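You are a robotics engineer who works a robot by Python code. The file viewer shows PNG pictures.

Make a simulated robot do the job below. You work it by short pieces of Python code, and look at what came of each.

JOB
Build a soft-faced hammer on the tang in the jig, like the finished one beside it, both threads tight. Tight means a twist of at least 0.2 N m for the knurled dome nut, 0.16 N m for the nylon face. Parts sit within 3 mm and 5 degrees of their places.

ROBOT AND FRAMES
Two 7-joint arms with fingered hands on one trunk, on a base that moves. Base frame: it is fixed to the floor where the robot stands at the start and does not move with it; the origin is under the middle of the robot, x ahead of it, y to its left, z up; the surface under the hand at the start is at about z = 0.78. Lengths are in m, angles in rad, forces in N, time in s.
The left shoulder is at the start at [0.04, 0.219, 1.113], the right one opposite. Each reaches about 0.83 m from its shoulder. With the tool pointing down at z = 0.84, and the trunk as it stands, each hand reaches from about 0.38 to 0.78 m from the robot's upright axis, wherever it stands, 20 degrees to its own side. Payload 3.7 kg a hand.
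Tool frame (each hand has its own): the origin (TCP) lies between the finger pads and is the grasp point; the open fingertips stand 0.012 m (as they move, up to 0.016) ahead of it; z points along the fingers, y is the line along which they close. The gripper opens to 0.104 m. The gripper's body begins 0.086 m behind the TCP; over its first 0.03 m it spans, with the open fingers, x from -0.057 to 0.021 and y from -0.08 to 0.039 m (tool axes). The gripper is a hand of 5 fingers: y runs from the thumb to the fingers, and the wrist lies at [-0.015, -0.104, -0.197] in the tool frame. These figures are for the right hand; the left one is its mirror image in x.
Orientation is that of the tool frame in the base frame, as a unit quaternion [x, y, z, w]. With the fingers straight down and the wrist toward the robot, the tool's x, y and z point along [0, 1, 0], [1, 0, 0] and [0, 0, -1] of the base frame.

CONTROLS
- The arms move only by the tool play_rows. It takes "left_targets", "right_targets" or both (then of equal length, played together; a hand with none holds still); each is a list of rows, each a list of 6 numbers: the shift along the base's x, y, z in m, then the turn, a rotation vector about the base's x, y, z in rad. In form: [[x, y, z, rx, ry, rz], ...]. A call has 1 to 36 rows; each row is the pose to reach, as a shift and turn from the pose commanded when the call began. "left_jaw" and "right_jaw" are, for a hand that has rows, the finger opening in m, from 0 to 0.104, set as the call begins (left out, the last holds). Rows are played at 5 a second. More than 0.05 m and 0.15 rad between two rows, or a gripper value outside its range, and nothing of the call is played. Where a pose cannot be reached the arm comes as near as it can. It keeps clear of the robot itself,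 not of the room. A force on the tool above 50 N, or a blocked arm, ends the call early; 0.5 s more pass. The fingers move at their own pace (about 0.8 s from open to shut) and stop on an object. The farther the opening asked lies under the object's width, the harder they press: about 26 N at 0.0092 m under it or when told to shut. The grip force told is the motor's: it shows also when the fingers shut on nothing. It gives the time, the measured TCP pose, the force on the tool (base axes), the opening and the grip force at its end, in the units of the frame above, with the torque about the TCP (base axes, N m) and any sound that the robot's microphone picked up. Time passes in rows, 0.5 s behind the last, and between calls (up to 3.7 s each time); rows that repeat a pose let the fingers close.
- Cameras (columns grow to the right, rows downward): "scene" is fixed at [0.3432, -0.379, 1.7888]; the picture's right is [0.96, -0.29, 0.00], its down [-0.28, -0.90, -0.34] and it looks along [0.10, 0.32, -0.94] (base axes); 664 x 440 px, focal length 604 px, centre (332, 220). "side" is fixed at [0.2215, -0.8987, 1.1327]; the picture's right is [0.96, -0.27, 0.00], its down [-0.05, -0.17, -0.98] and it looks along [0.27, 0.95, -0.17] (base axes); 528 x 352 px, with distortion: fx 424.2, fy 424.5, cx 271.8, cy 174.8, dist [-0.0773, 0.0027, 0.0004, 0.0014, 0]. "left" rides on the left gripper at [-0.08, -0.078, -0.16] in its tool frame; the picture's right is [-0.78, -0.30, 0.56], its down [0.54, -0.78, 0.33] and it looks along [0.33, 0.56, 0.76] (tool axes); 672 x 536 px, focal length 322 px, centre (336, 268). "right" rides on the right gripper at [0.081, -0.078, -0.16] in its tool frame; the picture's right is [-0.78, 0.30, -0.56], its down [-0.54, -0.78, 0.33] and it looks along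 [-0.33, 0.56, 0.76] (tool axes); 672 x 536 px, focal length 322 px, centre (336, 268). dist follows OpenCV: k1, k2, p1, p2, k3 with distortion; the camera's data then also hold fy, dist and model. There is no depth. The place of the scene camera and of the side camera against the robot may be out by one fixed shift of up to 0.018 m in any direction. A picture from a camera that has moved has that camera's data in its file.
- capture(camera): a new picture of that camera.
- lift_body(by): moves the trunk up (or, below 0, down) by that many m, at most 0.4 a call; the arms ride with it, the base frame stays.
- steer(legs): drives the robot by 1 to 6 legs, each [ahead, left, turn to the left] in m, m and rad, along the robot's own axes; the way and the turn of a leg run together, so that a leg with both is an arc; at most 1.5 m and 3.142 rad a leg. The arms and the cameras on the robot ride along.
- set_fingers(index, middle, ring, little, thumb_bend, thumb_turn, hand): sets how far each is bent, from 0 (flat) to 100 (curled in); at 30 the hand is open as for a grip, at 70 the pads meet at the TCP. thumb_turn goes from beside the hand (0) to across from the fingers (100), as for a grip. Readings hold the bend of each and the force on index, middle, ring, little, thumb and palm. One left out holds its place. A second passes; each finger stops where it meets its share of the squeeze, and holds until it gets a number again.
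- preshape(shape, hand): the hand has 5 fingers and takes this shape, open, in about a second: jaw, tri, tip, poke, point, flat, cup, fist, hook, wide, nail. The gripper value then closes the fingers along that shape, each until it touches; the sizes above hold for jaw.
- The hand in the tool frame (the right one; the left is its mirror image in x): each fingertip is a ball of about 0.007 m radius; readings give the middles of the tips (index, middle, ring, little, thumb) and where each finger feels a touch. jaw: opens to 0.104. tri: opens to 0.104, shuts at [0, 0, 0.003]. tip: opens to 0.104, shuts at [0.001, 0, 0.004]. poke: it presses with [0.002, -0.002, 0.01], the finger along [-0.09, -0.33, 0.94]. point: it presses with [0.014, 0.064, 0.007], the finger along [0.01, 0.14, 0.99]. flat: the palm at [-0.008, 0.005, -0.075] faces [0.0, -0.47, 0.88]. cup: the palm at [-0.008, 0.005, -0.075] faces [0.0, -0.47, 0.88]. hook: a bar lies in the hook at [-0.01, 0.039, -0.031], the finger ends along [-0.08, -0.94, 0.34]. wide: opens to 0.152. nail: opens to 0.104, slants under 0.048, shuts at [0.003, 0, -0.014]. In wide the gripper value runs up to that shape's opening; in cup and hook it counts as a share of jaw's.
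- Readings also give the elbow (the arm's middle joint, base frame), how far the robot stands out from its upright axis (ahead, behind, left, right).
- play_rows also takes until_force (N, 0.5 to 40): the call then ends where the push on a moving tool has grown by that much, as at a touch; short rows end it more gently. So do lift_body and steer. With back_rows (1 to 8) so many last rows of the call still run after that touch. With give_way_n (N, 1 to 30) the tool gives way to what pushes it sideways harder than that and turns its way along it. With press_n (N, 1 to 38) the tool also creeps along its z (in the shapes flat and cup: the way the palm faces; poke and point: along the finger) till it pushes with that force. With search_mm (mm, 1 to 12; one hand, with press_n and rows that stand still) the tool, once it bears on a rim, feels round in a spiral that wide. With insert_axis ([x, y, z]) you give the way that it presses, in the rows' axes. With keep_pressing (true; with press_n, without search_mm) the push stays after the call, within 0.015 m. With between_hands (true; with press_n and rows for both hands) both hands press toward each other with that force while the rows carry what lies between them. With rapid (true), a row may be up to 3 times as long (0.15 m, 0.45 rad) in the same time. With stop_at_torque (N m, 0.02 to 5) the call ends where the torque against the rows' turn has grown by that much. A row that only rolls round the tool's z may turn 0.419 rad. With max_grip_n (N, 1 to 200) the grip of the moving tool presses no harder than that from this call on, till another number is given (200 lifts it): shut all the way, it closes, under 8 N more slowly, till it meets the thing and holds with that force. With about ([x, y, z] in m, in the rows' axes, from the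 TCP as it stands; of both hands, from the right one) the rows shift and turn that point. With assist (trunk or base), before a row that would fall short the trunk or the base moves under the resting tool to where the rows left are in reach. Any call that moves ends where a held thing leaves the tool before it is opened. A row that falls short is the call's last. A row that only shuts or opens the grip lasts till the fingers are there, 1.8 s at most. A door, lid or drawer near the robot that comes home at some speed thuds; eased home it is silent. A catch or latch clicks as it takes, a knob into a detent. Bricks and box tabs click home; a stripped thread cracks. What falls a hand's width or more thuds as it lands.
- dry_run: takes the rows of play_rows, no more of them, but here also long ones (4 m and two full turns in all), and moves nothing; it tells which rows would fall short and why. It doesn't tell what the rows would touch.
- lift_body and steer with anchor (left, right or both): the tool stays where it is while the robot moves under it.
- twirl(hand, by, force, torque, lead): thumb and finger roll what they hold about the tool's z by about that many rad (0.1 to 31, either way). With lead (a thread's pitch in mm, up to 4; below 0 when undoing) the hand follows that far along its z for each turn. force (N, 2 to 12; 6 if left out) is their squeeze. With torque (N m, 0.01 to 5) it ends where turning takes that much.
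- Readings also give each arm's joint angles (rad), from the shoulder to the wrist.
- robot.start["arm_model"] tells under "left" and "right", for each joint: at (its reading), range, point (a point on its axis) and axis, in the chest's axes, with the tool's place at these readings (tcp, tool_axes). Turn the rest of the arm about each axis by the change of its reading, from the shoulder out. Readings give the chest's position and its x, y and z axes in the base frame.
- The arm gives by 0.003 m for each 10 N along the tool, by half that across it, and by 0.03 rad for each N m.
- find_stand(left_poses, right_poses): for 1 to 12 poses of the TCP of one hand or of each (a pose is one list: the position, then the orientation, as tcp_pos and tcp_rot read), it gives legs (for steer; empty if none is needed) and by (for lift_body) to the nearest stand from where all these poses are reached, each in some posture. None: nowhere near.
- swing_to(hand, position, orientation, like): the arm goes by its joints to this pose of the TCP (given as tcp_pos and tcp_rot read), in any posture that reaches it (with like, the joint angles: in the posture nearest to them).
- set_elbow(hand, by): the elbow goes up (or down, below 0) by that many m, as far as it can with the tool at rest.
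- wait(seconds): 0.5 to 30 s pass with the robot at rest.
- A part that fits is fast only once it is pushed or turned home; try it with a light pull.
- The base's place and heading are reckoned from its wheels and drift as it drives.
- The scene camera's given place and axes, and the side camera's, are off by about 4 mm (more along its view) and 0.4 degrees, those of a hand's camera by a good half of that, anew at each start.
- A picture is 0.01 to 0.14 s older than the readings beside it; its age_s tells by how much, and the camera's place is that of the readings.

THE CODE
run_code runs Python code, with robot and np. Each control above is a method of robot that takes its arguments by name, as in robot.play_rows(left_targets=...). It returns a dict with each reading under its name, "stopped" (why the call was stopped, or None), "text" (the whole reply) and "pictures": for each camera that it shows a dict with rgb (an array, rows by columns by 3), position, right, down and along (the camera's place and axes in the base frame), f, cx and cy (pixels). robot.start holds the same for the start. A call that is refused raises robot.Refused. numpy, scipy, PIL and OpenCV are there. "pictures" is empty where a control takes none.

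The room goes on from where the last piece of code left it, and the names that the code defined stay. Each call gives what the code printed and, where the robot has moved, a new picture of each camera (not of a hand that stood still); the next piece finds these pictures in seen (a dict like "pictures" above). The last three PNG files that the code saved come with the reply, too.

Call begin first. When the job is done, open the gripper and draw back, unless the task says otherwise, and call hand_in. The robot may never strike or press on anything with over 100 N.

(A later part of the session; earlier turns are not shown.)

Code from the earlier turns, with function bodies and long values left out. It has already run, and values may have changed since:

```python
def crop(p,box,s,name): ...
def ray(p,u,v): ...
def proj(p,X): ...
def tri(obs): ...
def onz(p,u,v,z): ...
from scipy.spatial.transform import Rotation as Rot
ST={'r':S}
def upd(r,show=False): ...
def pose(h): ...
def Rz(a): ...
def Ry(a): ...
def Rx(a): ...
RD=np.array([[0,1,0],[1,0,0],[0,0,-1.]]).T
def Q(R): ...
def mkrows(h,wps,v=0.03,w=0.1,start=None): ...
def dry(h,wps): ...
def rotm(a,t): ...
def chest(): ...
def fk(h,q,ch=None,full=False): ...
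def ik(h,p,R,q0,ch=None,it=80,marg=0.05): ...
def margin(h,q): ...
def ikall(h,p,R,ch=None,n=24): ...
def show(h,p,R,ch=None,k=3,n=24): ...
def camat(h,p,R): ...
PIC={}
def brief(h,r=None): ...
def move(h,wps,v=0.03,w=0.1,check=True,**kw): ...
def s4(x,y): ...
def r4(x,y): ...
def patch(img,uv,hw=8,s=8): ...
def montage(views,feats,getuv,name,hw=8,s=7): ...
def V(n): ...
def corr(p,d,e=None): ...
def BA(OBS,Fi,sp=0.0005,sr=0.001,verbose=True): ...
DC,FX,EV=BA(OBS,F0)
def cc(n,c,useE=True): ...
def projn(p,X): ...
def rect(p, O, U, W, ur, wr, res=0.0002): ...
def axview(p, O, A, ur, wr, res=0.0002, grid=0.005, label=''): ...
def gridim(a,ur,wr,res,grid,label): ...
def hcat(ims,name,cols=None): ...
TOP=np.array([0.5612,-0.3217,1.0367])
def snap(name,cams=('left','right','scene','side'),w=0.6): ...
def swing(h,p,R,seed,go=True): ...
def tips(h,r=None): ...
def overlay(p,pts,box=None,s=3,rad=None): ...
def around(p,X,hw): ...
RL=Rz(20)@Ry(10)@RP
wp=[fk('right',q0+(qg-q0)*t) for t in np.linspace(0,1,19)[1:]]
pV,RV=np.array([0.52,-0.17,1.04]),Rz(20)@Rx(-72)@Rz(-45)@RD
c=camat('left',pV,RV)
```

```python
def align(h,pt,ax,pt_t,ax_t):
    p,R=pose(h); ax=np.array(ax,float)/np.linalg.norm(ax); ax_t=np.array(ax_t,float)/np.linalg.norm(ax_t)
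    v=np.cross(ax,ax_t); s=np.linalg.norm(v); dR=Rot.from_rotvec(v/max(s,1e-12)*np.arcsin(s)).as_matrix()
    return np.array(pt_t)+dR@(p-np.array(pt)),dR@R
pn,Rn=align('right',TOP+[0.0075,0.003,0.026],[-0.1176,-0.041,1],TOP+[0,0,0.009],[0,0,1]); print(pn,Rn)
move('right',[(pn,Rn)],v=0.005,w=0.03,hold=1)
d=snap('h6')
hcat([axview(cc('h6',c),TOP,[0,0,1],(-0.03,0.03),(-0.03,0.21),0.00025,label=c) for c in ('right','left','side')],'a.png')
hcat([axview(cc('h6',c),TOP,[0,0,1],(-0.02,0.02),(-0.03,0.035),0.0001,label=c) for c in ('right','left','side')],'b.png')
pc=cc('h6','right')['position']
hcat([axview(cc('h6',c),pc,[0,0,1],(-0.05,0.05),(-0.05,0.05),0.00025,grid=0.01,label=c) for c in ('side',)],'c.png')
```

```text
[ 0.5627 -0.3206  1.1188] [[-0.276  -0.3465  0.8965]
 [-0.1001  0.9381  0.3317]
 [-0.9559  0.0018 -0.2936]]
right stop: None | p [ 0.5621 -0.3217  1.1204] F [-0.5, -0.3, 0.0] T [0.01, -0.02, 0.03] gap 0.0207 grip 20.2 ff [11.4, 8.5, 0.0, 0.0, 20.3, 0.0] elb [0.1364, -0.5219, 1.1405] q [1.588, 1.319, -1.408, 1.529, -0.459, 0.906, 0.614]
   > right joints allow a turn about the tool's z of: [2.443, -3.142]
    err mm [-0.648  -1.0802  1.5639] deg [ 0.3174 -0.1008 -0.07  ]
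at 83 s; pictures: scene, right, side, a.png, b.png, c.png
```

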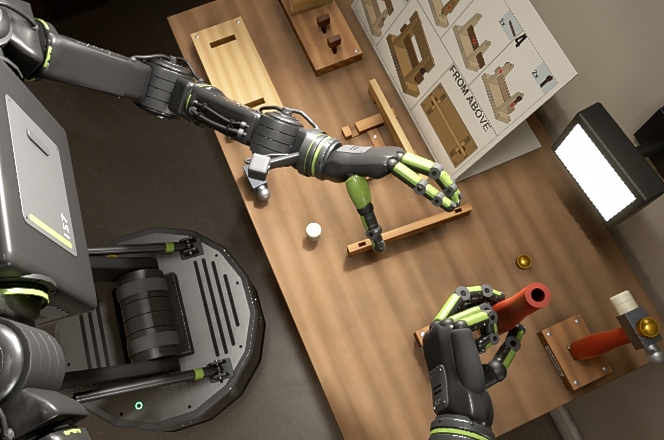

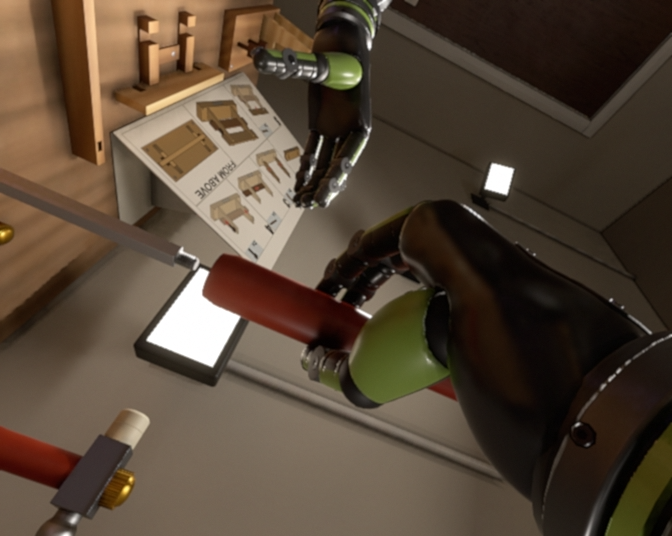

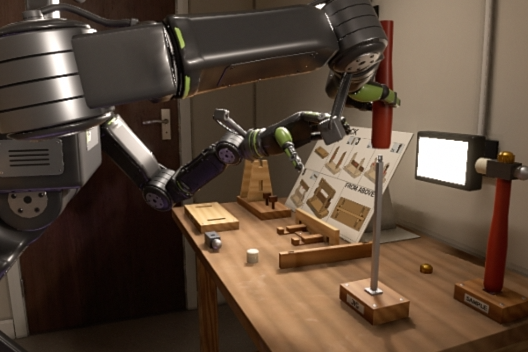

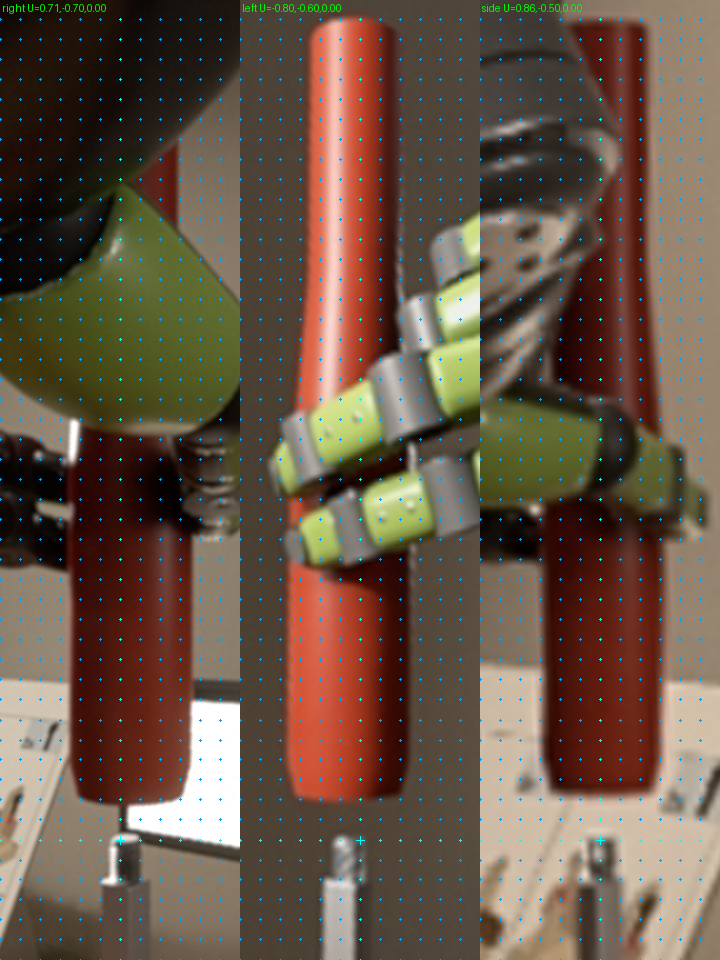

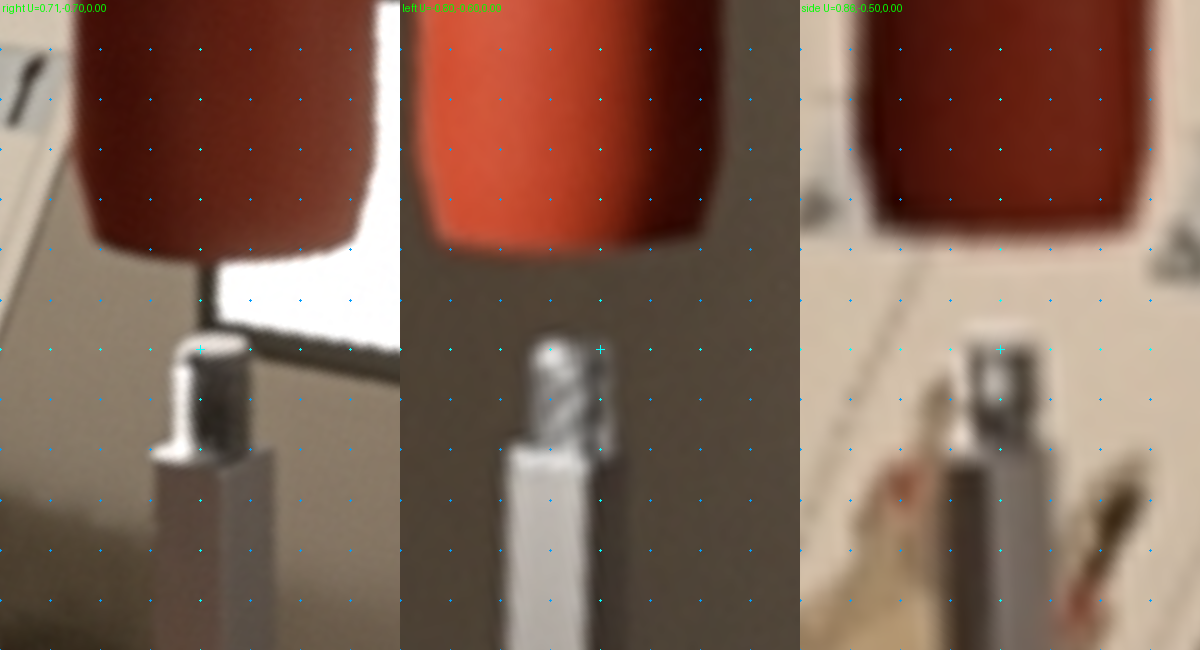

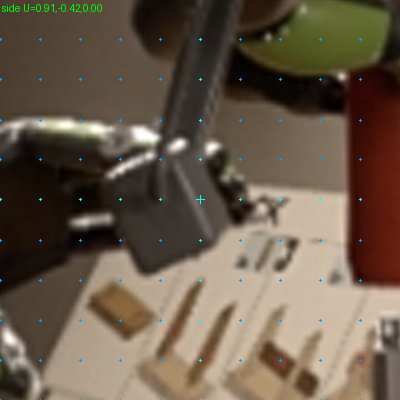

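```python
pn,Rn=align('right',TOP+[0.0005,-0.001,0.011],[0,-0.011,1],TOP+[0,0,0.002],[0,0,1])
move('right',[(pn,Rn)],v=0.003,w=0.03,hold=1,until_force=4)
d=snap('h7')
hcat([axview(cc('h7',c),TOP,[0,0,1],(-0.02,0.02),(-0.03,0.035),0.0001,label=c) for c in ('right','left','side')],'b.png')
```

```text
right stop: None | p [ 0.5617 -0.319   1.1133] F [-0.5, -0.1, -0.6] T [0.01, 0.0, -0.01] gap 0.0197 grip 20.6 ff [10.0, 8.5, 0.1, 0.0, 19.1, 0.0] elb [0.1374, -0.5228, 1.1376] q [1.576, 1.321, -1.412, 1.539, -0.461, 0.894, 0.606]
   > right joints allow a turn about the tool's z of: [2.443, -3.142]
    err mm [0.2    0.8971 1.6154] deg [0.2032 0.1807 0.1453]
at 85 s; pictures: scene, right, side, b.png
```

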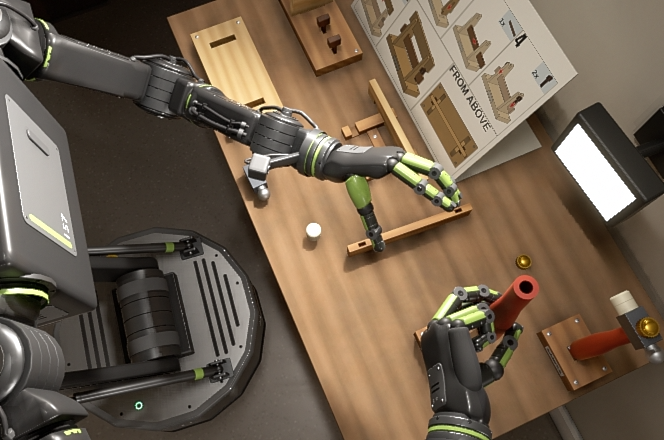

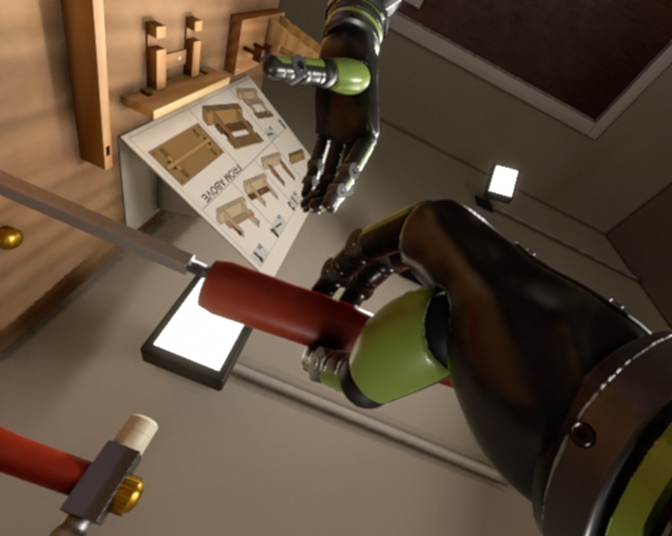

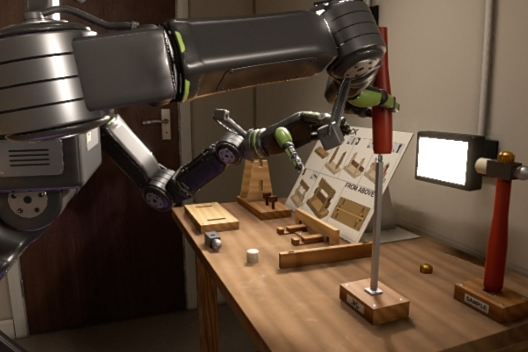

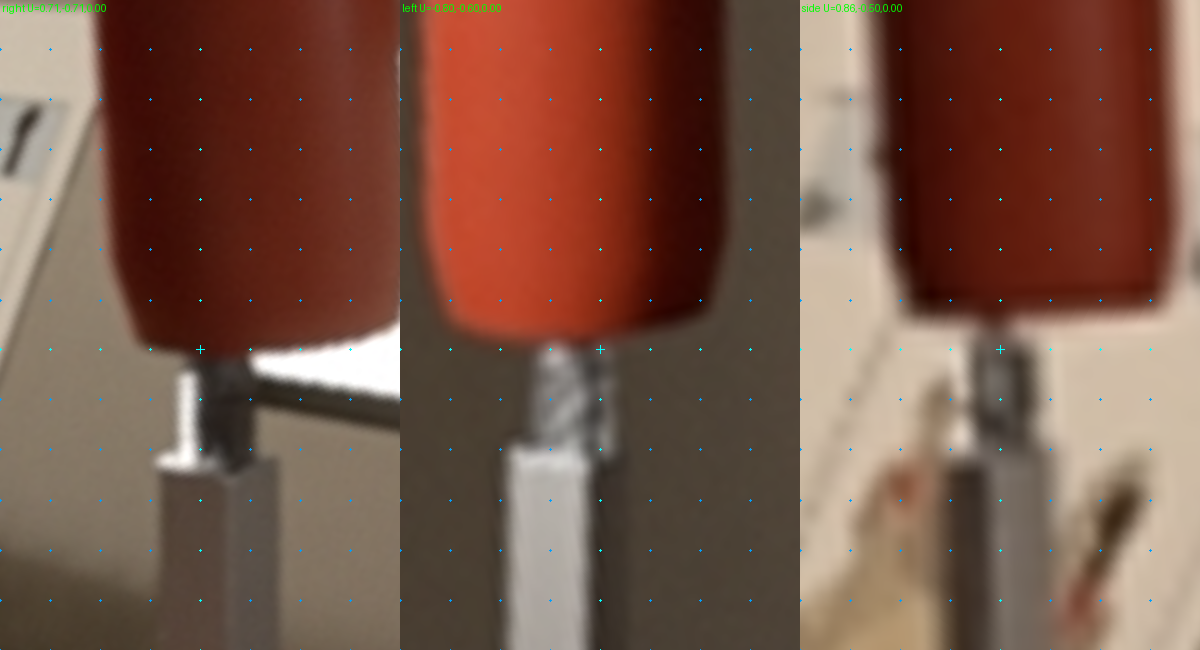

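```python
for n in ('h2','h3','h4','h5','h6','h7'):
    s=PIC[n]['state']; print(n,s['clock'],np.array(s['right_fingertips'])[[0,1,4]].round(4).tolist(),s['right_bend'],s['right_finger forces'],s.get('right_touch'))
d=snap('h8',w=2); s=d['state'];print(s['clock'],np.array(s['right_fingertips'])[[0,1,4]].round(4).tolist(),s['right_bend'],s['right_finger forces'],s.get('right_touch'))
hcat([axview(cc(n,c),TOP,[0,0,1],(-0.03,0.03),(-0.03,0.21),0.00025,label=n+c) for n in ('h7','h8') for c in ('right','left','side')],'a.png')
```

```text
h2 63.4 [[0.0082, 0.017, 0.0035], [-0.0095, 0.0182, 0.0036], [0.0004, -0.0205, 0.0028]] [61.0, 62.0, 100.0, 100.0, 60.0, 100.0] [11.2, 9.1, 0.0, 0.0, 20.1, 0.0] [[0.0087, 0.0137, 0.0042], [-0.0095, 0.0144, 0.002], None, None, [0.0, -0.0155, 0.003]]
h3 65.7 [[0.0082, 0.017, 0.0035], [-0.0095, 0.0182, 0.0036], [0.0004, -0.0205, 0.0028]] [61.0, 62.0, 100.0, 100.0, 60.0, 100.0] [10.6, 8.9, 0.1, 0.0, 20.0, 0.1] [[0.0091, 0.0139, 0.004], [-0.0089, 0.0139, 0.0032], None, None, [-0.0004, -0.0158, 0.0022]]
h4 75.8 [[0.0089, 0.0178, 0.0038], [-0.0073, 0.0165, 0.0038], [0.0011, -0.0205, 0.0037]] [61.0, 62.0, 100.0, 100.0, 60.0, 100.0] [11.7, 7.8, 0.0, 0.0, 19.9, 0.0] [[0.0095, 0.014, 0.0039], [-0.0063, 0.0142, 0.0016], None, None, [0.0006, -0.0156, 0.0029]]
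h5 81.0 [[0.0074, 0.0179, 0.0041], [-0.0103, 0.0174, 0.0037], [0.0006, -0.0199, 0.003]] [61.0, 63.0, 100.0, 100.0, 60.0, 100.0] [11.3, 8.4, 0.0, 0.0, 20.4, 0.1] [[0.0079, 0.0133, 0.0042], [-0.0091, 0.0126, 0.0026], None, None, [-0.0005, -0.0156, 0.0022]]
h6 82.8 [[0.0074, 0.0179, 0.0041], [-0.0103, 0.0174, 0.0037], [0.0006, -0.0199, 0.003]] [61.0, 63.0, 100.0, 100.0, 60.0, 100.0] [11.4, 8.3, 0.0, 0.0, 20.4, 0.0] [[0.0081, 0.0143, 0.0043], [-0.009, 0.013, 0.0027], None, None, [0.0001, -0.0155, 0.0037]]
h7 84.8 [[0.0096, 0.0165, 0.0039], [-0.0081, 0.0164, 0.0041], [-0.001, -0.0198, 0.003]] [62.0, 62.0, 100.0, 100.0, 62.0, 100.0] [10.5, 8.2, 0.0, 0.0, 19.1, 0.0] [[0.0103, 0.0141, 0.0031], [-0.0084, 0.0131, 0.0031], None, None, [-0.0002, -0.0162, 0.0026]]
86.8 [[0.009, 0.0175, 0.0041], [-0.0087, 0.0157, 0.0034], [0.0011, -0.0217, 0.0027]] [61.0, 63.0, 100.0, 100.0, 60.0, 100.0] [10.9, 8.0, 0.0, 0.0, 19.0, 0.0] [[0.0074, 0.0134, 0.0047], [-0.0074, 0.0128, 0.0016], None, None, [0.0004, -0.0162, 0.0025]]
at 87 s; pictures: scene, side, a.png
```

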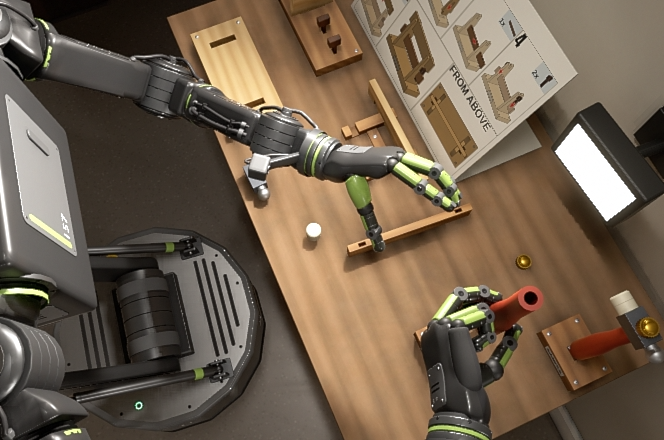

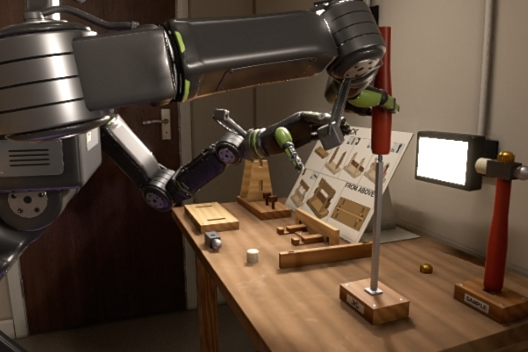

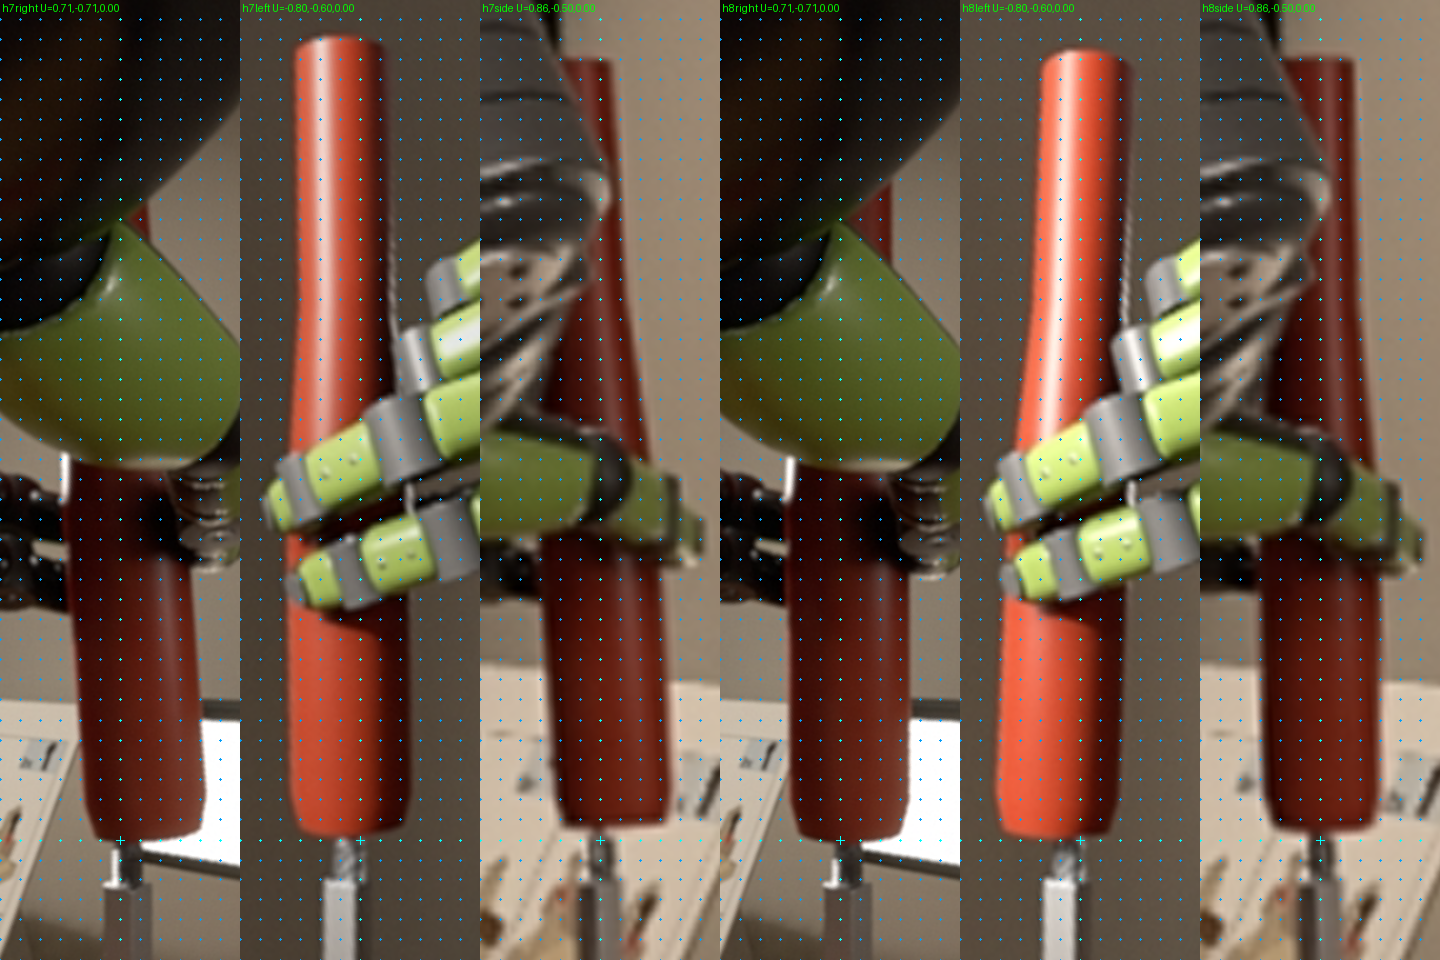

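```python
def redc(p,O,z,half=0.03,res=0.0001):
    U=np.cross(np.array(O)-p['position'],[0,0,1]);U/=np.linalg.norm(U)
    a=rect(p,O,U,[0,0,1],(-half,half),(z-0.002,z+0.002),res).astype(float).mean(0)
    g=(a[:,0]-a[:,1])/(a[:,0]+a[:,1]+8)
    bg=np.median(np.r_[g[:40],g[-40:]]); m=g>(bg+np.percentile(g,70))/2
    i=np.where(m)[0]; return U,-half+res*(i[0]+i[-1])/2,res*(i[-1]-i[0])
TU={'right':0.0017,'left':-0.0032,'side':0.0}
def hmeas(n,zs=(0.015,0.03,0.045),ztop=0.18):
    A=[];b=[]
    for c in ('right','left','side'):
        p=cc(n,c)
        for z in list(zs)+([ztop] if c=='left' else []):
            U,u,w=redc(p,TOP,z); A.append([U[0],U[1],U[0]*z,U[1]*z]); b.append(u-TU[c])
    A=np.array(A);b=np.array(b);x=np.linalg.lstsq(A,b,rcond=None)[0]
    return x[:2]*1000,np.degrees(x[2:]),np.abs(A@x-b).max()*1000
for n in ('h7','h8'): print(n,hmeas(n))
for i in range(6):
    d=snap('t',cams=('right','left','side'),w=0.5); s=d['state']
    print(s['clock'],hmeas('t'),s['right_finger forces'],s['right_finger_gap'],s['right_bend'])
```

```text
h7 (array([ 2.2737, -4.2305]), array([-1.487 ,  3.3384]), np.float64(0.36388738429488954))
h8 (array([2.1814, 2.6105]), array([-1.3336, -2.0757]), np.float64(0.4677196427466024))
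87.3 (array([2.1772, 2.6315]), array([-1.2956, -2.1024]), np.float64(0.47775090476436866)) [10.7, 8.3, 0.0, 0.0, 19.2, 0.0] 0.0192 [61.0, 63.0, 100.0, 100.0, 60.0, 100.0]
87.8 (array([3.1427, 1.0668]), array([-2.0522, -0.7965]), np.float64(0.3524834640458972)) [10.7, 9.1, 0.0, 0.0, 19.7, 0.0] 0.0191 [61.0, 63.0, 100.0, 100.0, 60.0, 100.0]
88.3 (array([3.0441, 1.0209]), array([-1.9893, -0.8725]), np.float64(0.3629651695479677)) [10.8, 9.0, 0.0, 0.0, 19.6, 0.2] 0.0191 [61.0, 63.0, 100.0, 100.0, 60.0, 100.0]
88.8 (array([3.1405, 1.0487]), array([-2.0298, -0.8433]), np.float64(0.34331437288260125)) [10.8, 9.0, 0.1, 0.0, 19.8, 0.0] 0.0191 [61.0, 63.0, 100.0, 100.0, 60.0, 100.0]
89.4 (array([3.1128, 1.1095]), array([-2.0018, -0.8887]), np.float64(0.3757454435670139)) [10.7, 9.0, 0.0, 0.1, 19.5, 0.1] 0.0191 [61.0, 63.0, 100.0, 100.0, 60.0, 100.0]
89.9 (array([3.119 , 1.1175]), array([-1.9937, -0.8783]), np.float64(0.3784528648370312)) [10.8, 9.0, 0.1, 0.0, 19.7, 0.0] 0.0191 [61.0, 63.0, 100.0, 100.0, 60.0, 100.0]
at 90 s; pictures: scene, side
```

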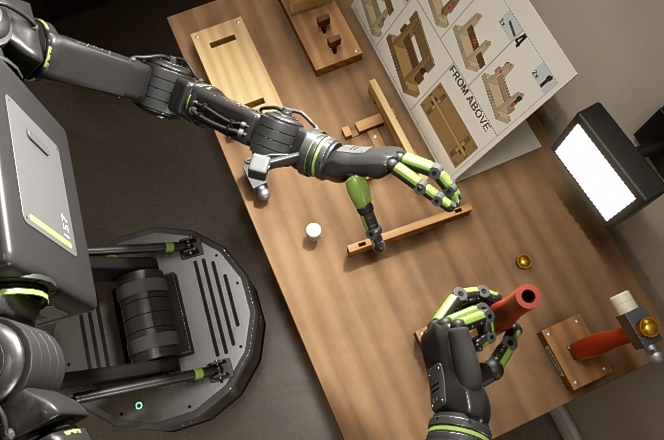

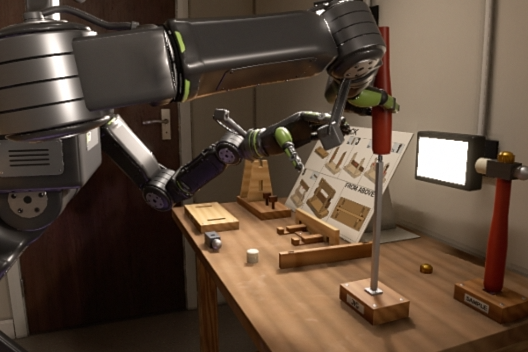

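```python
for i in range(4):
    d=snap('t',cams=('right','left','side'),w=0.5); o,t,e=hmeas('t'); print(o,t,e)
    if np.linalg.norm(o)<1.2 and np.linalg.norm(t)<1.5: break
    pn,Rn=align('right',TOP+np.r_[o/1000,0],np.r_[np.radians(t),1],TOP,[0,0,1])
    move('right',[(pn,Rn)],v=0.003,w=0.03,quiet=True)
if np.linalg.norm(o)<1.2:
    r=upd(robot.play_rows(right_targets=[[0,0,-0.002*k,0,0,0] for k in range(1,5)],until_force=3)); brief('right')
d=snap('h9'); print(hmeas('h9'))
hcat([axview(cc('h9',c),TOP,[0,0,1],(-0.02,0.02),(-0.03,0.035),0.0001,label=c) for c in ('right','left','side')],'b.png')
```

```text
[3.1204 1.0625] [-2.0282 -0.8413] 0.36932751783806866
[-0.1199 -1.2038] [-0.2147  0.6424] 0.6098710813316777
[-1.6975 -2.1888] [0.8299 1.3825] 0.4034472284069335
[0.2822 0.0776] [-0.5053  0.5575] 0.5325843674372178
right stop: None | p [ 0.5631 -0.3199  1.1045] F [0.5, -0.9, -0.4] T [0.02, 0.0, -0.02] gap 0.0196 grip 20.2 ff [11.4, 9.0, 0.1, 0.1, 20.4, 0.0] elb [0.1404, -0.5187, 1.1358] q [1.557, 1.318, -1.412, 1.532, -0.449, 0.897, 0.609]
   > right joints allow a turn about the tool's z of: [2.443, -3.142]
(array([1.2776, 0.904 ]), array([-0.297 , -0.7757]), np.float64(0.3618552326314133))
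at 95 s; pictures: scene, right, side, b.png
```

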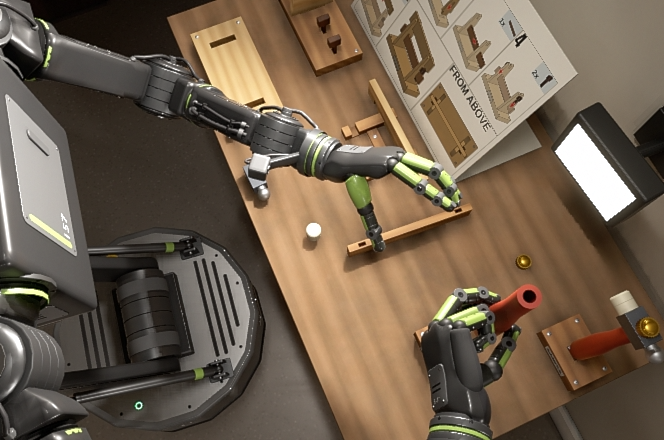

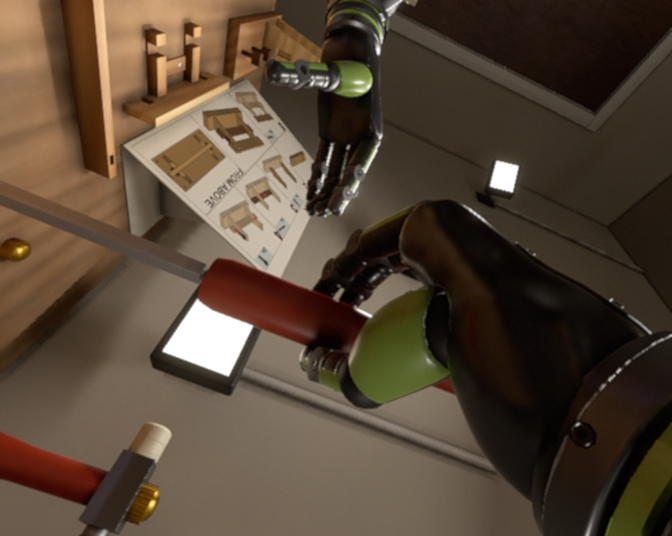

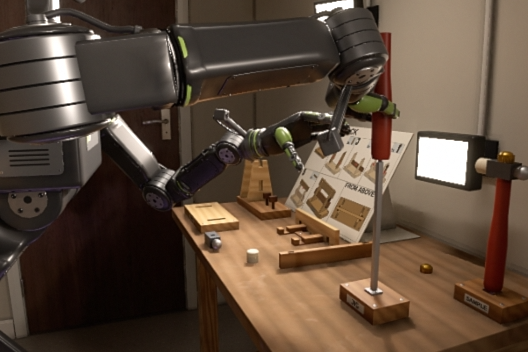

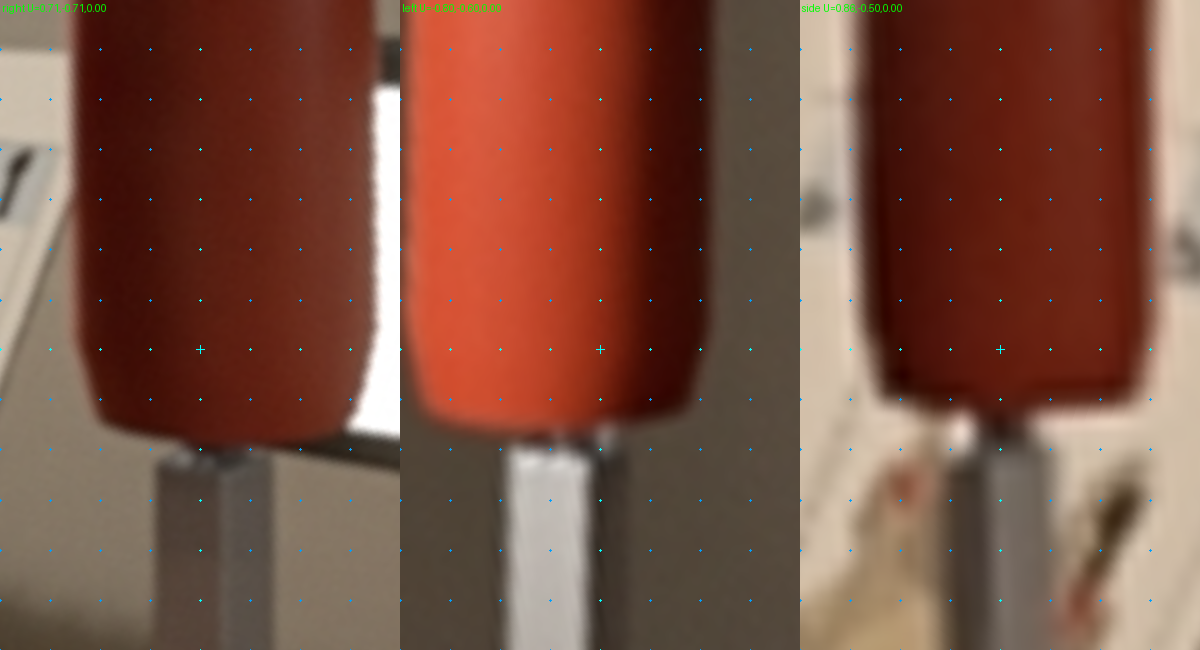

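```python
def rel(h,dp,n=1,rv=(0,0,0),hold=0,quiet=False,**kw):
    rows=[[float(x)*k/n for x in list(dp)+list(rv)] for k in range(1,n+1)]; rows+=[rows[-1]]*hold
    r=upd(robot.play_rows(**{h+'_targets':rows},**kw))
    if not quiet: brief(h)
    return r
rel('right',[-0.0011,0.0001,0])
rel('right',[0,0,-0.014],7,until_force=3)
d=snap('h10'); print(hmeas('h10'),ST['r']['right_mean force'])
hcat([axview(cc('h10',c),TOP,[0,0,1],(-0.02,0.02),(-0.04,0.025),0.0001,label=c) for c in ('right','left','side')],'b.png')
```

```text
right stop: None | p [ 0.5632 -0.3194  1.1043] F [-0.5, -0.1, -0.9] T [0.01, -0.05, -0.04] gap 0.0196 grip 20.4 ff [11.3, 9.0, 0.0, 0.0, 20.3, 0.1] elb [0.1403, -0.5198, 1.1388] q [1.557, 1.318, -1.412, 1.534, -0.449, 0.895, 0.609]
   > right joints allow a turn about the tool's z of: [2.443, -3.142]
right stop: None | p [ 0.5619 -0.3206  1.0888] F [0.1, -1.3, -0.5] T [0.03, -0.02, 0.0] gap 0.0197 grip 20.1 ff [11.5, 7.8, 0.0, 0.0, 19.5, 0.0] elb [0.1368, -0.5233, 1.1349] q [1.518, 1.326, -1.412, 1.541, -0.428, 0.88, 0.564]
   > right joints allow a turn about the tool's z of: [2.443, -3.142]
(array([3.6675, 4.7501]), array([-2.1486,  1.2078]), np.float64(13.812292179637454)) [0.21, -0.11, -0.71]
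at 98 s; pictures: scene, right, side, b.png
```

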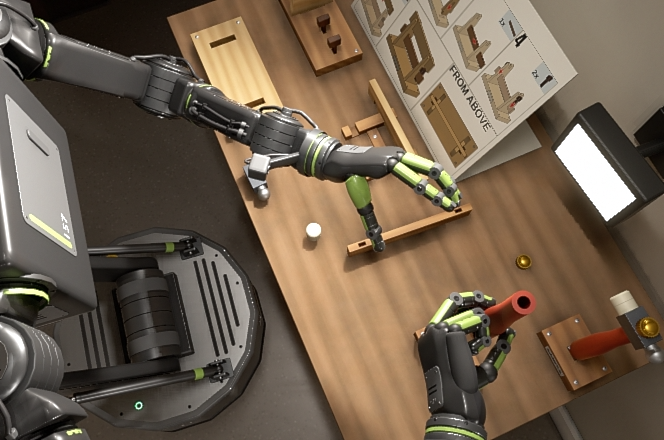

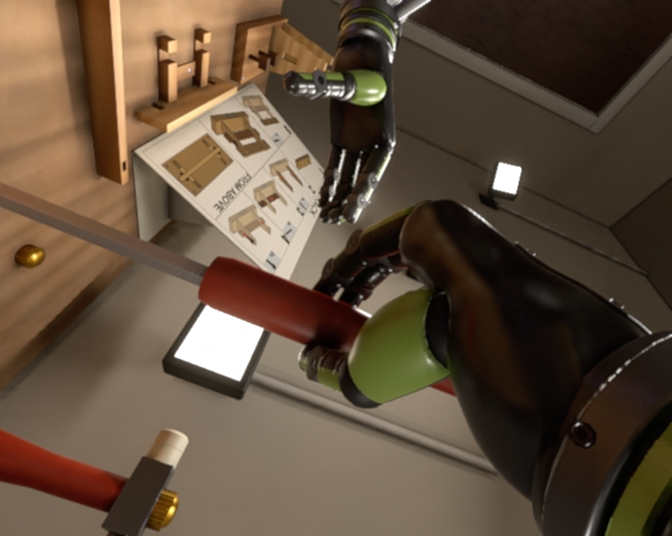

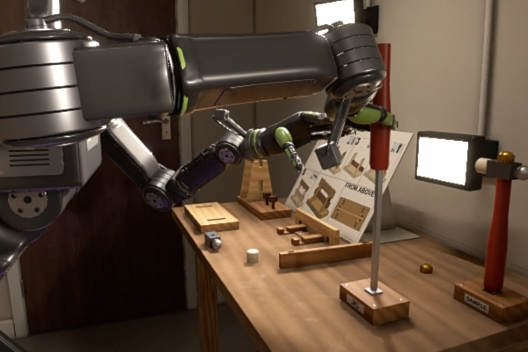

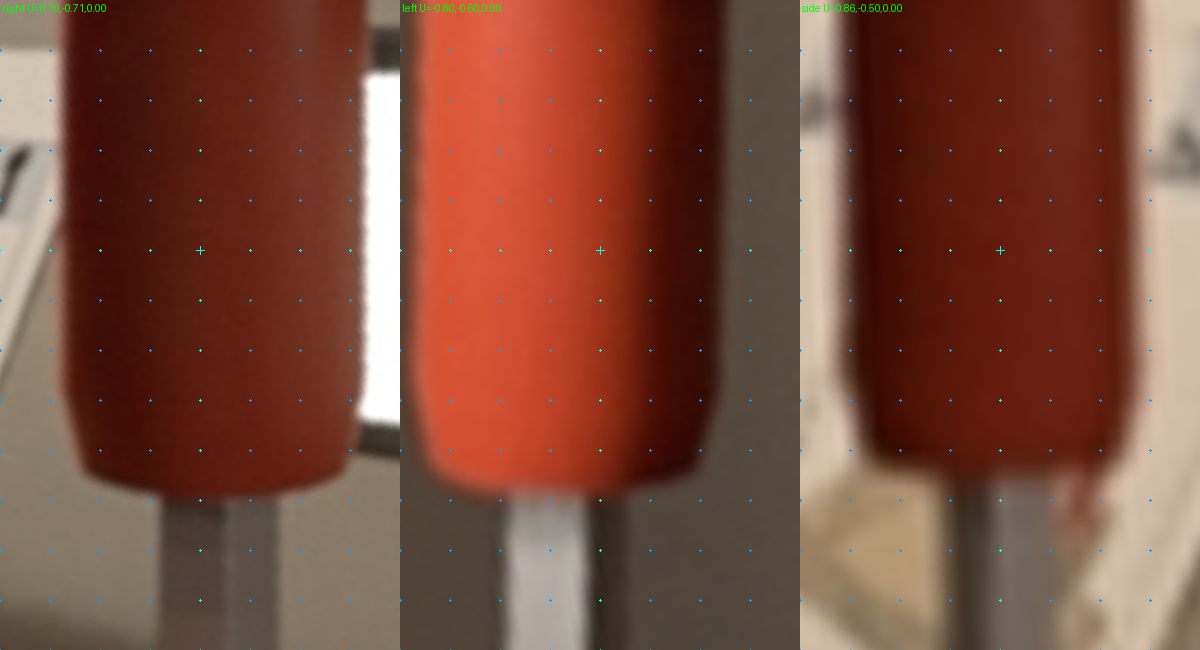

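```python
for k in range(3):
    r=rel('right',[0,0,-0.06],12,hold=2,until_force=5)
    print(r.get('right_mean force'))
    if r['stopped']: break
d=snap('h11')
```

```text
right stop: None | p [ 0.5605 -0.3182  1.031 ] F [0.9, -0.7, -0.3] T [0.0, -0.01, 0.0] gap 0.0196 grip 19.8 ff [11.4, 7.7, 0.0, 0.1, 19.5, 0.0] elb [0.1329, -0.5224, 1.1181] q [1.368, 1.328, -1.415, 1.548, -0.337, 0.826, 0.379]
   > right joints allow a turn about the tool's z of: [2.618, -2.967]
[0.57, 0.24, -0.53]
right stop: None | p [ 0.5617 -0.3191  0.9693] F [0.6, 0.4, 0.1] T [-0.01, 0.03, -0.01] gap 0.0196 grip 20.1 ff [11.6, 7.7, 0.0, 0.0, 19.5, 0.1] elb [0.1365, -0.5176, 1.1008] q [1.211, 1.297, -1.408, 1.503, -0.236, 0.805, 0.176]
   > right joints allow a turn about the tool's z of: [2.967, -2.618]
[-0.09, -0.2, -0.6]
right stop: None | p [ 0.56   -0.3193  0.9097] F [0.2, 0.3, -1.0] T [-0.02, -0.01, 0.0] gap 0.0193 grip 20.1 ff [11.4, 7.5, 0.1, 0.1, 19.5, 0.0] elb [0.1485, -0.5131, 1.0822] q [1.119, 1.243, -1.457, 1.426, -0.117, 0.806, -0.023]
   > right joints allow a turn about the tool's z of: [3.142, -2.443]
[0.73, 0.06, -0.58]
at 108 s; pictures: scene, right, side
```

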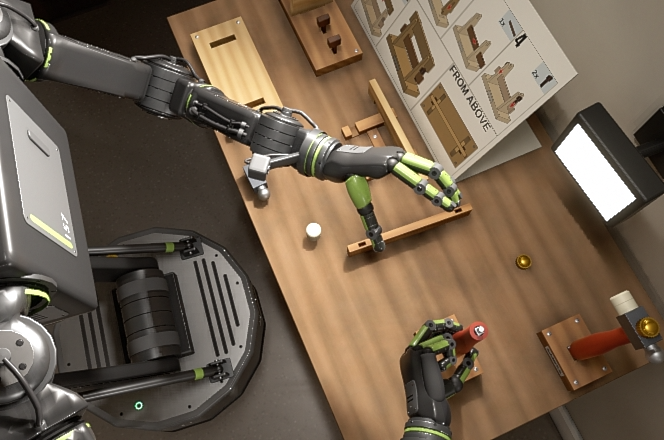

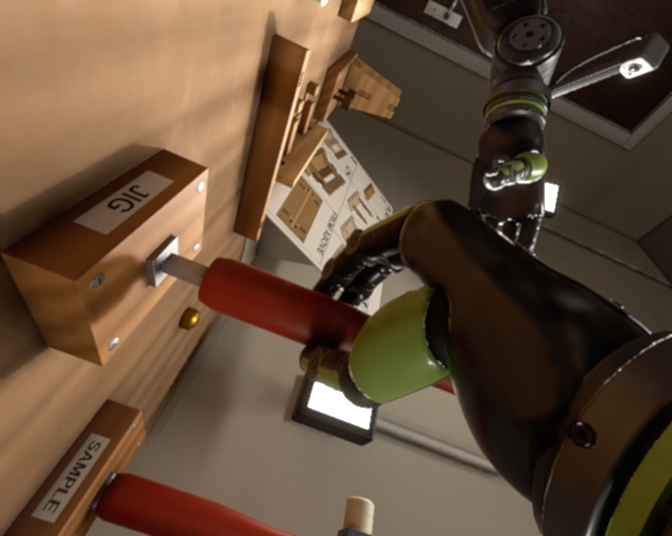

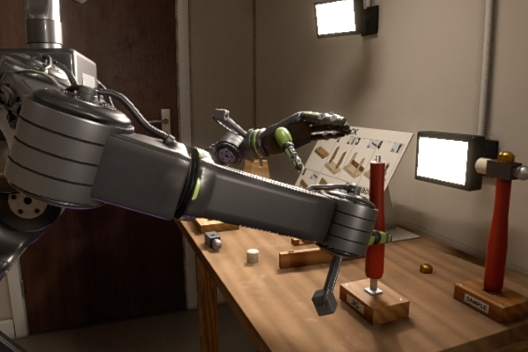

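```python
r=rel('right',[0,0,-0.032],16,until_force=3)
d=snap('h12'); print(ST['r']['right_mean force'])
hcat([axview(cc('h12',c),[0.5613,-0.3216,0.81],[0,0,1],(-0.025,0.025),(-0.015,0.035),0.0001,label=c) for c in ('right','side')],'b.png')
```

```text
right stop: stopped in row 15 (right hand): the force on the tool changed by as much as was asked; the commanded pose now lies on the row's line, as far along as the tool got | p [ 0.5624 -0.3184  0.8857] F [0.3, 0.6, 0.7] T [0.02, 0.05, 0.01] gap 0.0195 grip 20.2 ff [11.8, 7.7, 0.0, 0.0, 19.3, 0.1] elb [0.157, -0.5102, 1.0743] q [1.058, 1.211, -1.447, 1.382, -0.086, 0.815, -0.091]
   > right joints allow a turn about the tool's z of: [3.142, -2.443]
   > stopped in row 15 (right hand): the force on the tool changed by as much as was asked; the commanded pose now lies on the row's line, as far along as the tool got
[-0.17, -0.13, 0.57]
at 112 s; pictures: scene, right, side, b.png
```

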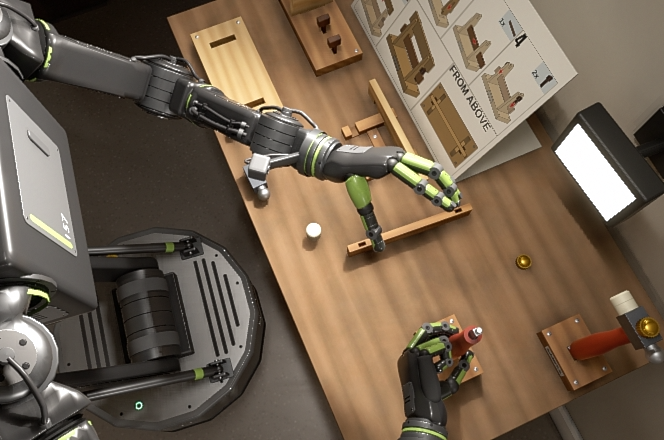

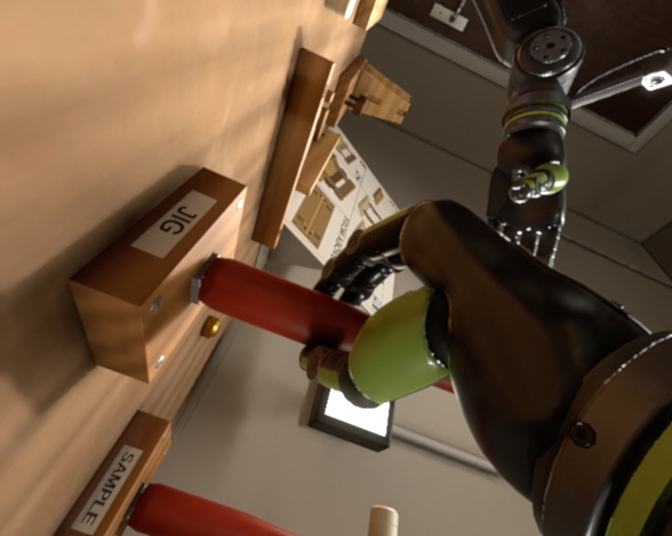

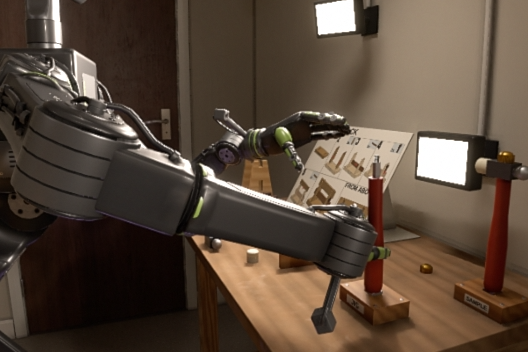

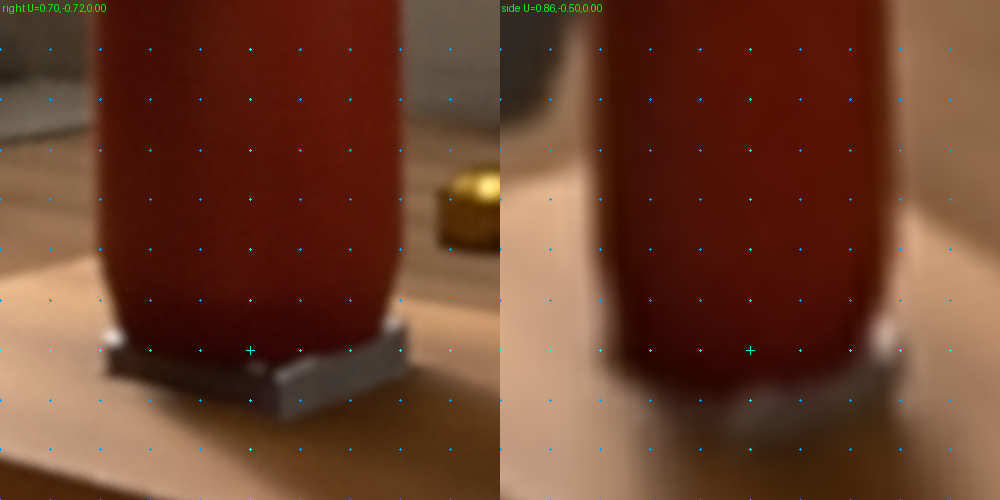

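```python
rel('right',[0,0,0],4,right_jaw=0.07)
p,R=pose('right')
move('right',[(p+[-0.075,-0.028,0.03],None),([0.46,-0.35,1.0],RL),([0.46,-0.35,1.14],RL)],v=0.02)
d=snap('h13')
hcat([axview(cc('h13',c),TOP,[0,0,1],(-0.02,0.02),(-0.05,0.01),0.0001,label=c) for c in ('right','left','side')],'b.png')
```

```text
right stop: None | p [ 0.5624 -0.3186  0.8857] F [-0.5, 0.6, 1.2] T [-0.02, 0.01, -0.01] gap 0.071 grip 0.1 ff [0.0, 0.0, 0.1, 0.1, 0.1, 0.1] elb [0.1552, -0.5071, 1.0725] q [1.058, 1.211, -1.445, 1.382, -0.087, 0.815, -0.093]
   > right joints allow a turn about the tool's z of: [3.142, -2.443]
right stop: None | p [ 0.458  -0.348   1.1398] F [-0.1, 0.7, 0.5] T [0.02, 0.04, -0.02] gap 0.071 grip 0.1 ff [0.0, 0.1, 0.0, 0.0, 0.0, 0.0] elb [0.0222, -0.5319, 1.1533] q [1.114, 1.7, -0.979, 1.834, -0.197, 0.883, 0.382]
   > right joints allow a turn about the tool's z of: [2.618, -2.793]
    err mm [-2.   2.  -0.2] deg [-0.1756  0.2685  0.0412]
at 118 s; pictures: scene, right, side, b.png
```

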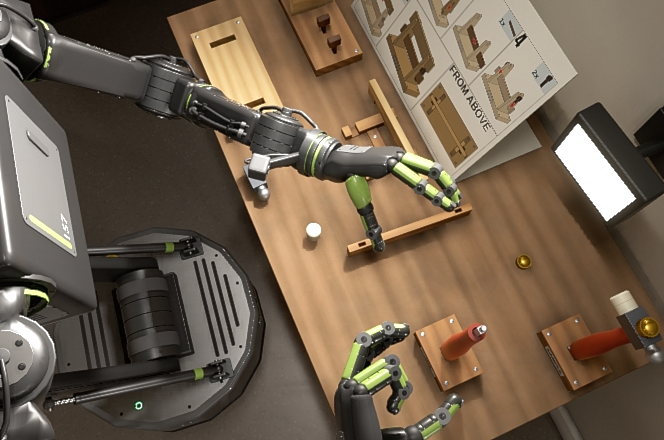

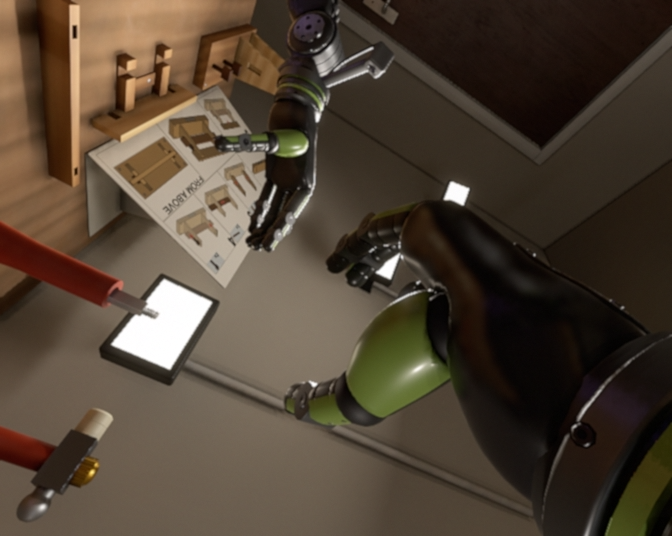

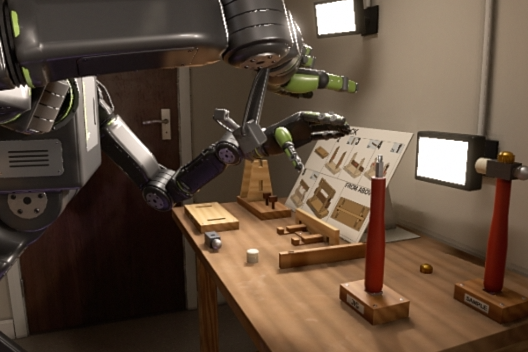

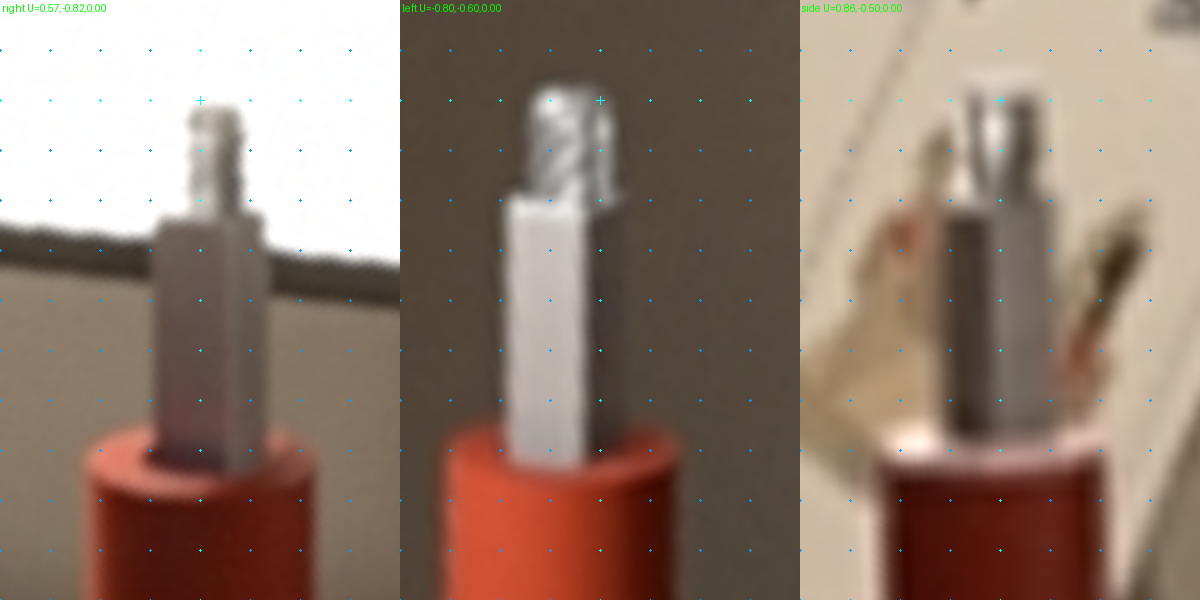

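```python
def topview(p,O,hw,res=0.0001,grid=0.005,label='',yaw=0):
    U=Rz(yaw)@np.array([0,-1,0]);W=Rz(yaw)@np.array([1,0,0])   # picture up = +x, right = -y
    hw=hw if hasattr(hw,'__len__') else (hw,hw)
    return gridim(rect(p,O,U,W,(-hw[0],hw[0]),(-hw[1],hw[1]),res),(-hw[0],hw[0]),(-hw[1],hw[1]),res,grid,label)
HO=FX['hole']
hcat([topview(cc(n,c),HO,(0.055,0.025),0.000125,label=n+c) for n,c in (('l1','left'),('s0','left'),('s0','scene'))],'a.png',1)
SN=tri([(cc('s0','scene'),648,327),(cc('r2','right'),561,54),(cc('r6','right'),160,460),(cc('h5','left'),380,283),(cc('h6','right'),120,490)]);print(SN)
SO=np.r_[SN[0][:2],1.027]
hcat([axview(cc(n,c),SO,[0,0,1],(-0.06,0.06),(-0.04,0.03),0.0002,label=n+c) for n,c in (('h6','right'),('h10','right'),('r2','right'),('h5','left'),('s0','side'))]+[topview(cc('s0','scene'),SO,(0.06,0.035),0.0002,yaw=6.3)],'b.png',2)
```

```text
(array([ 0.7552, -0.3803,  1.0362]), [1.2, 1.1, 0.3, 2.0, 0.9])
at 118 s; pictures: a.png, b.png
```

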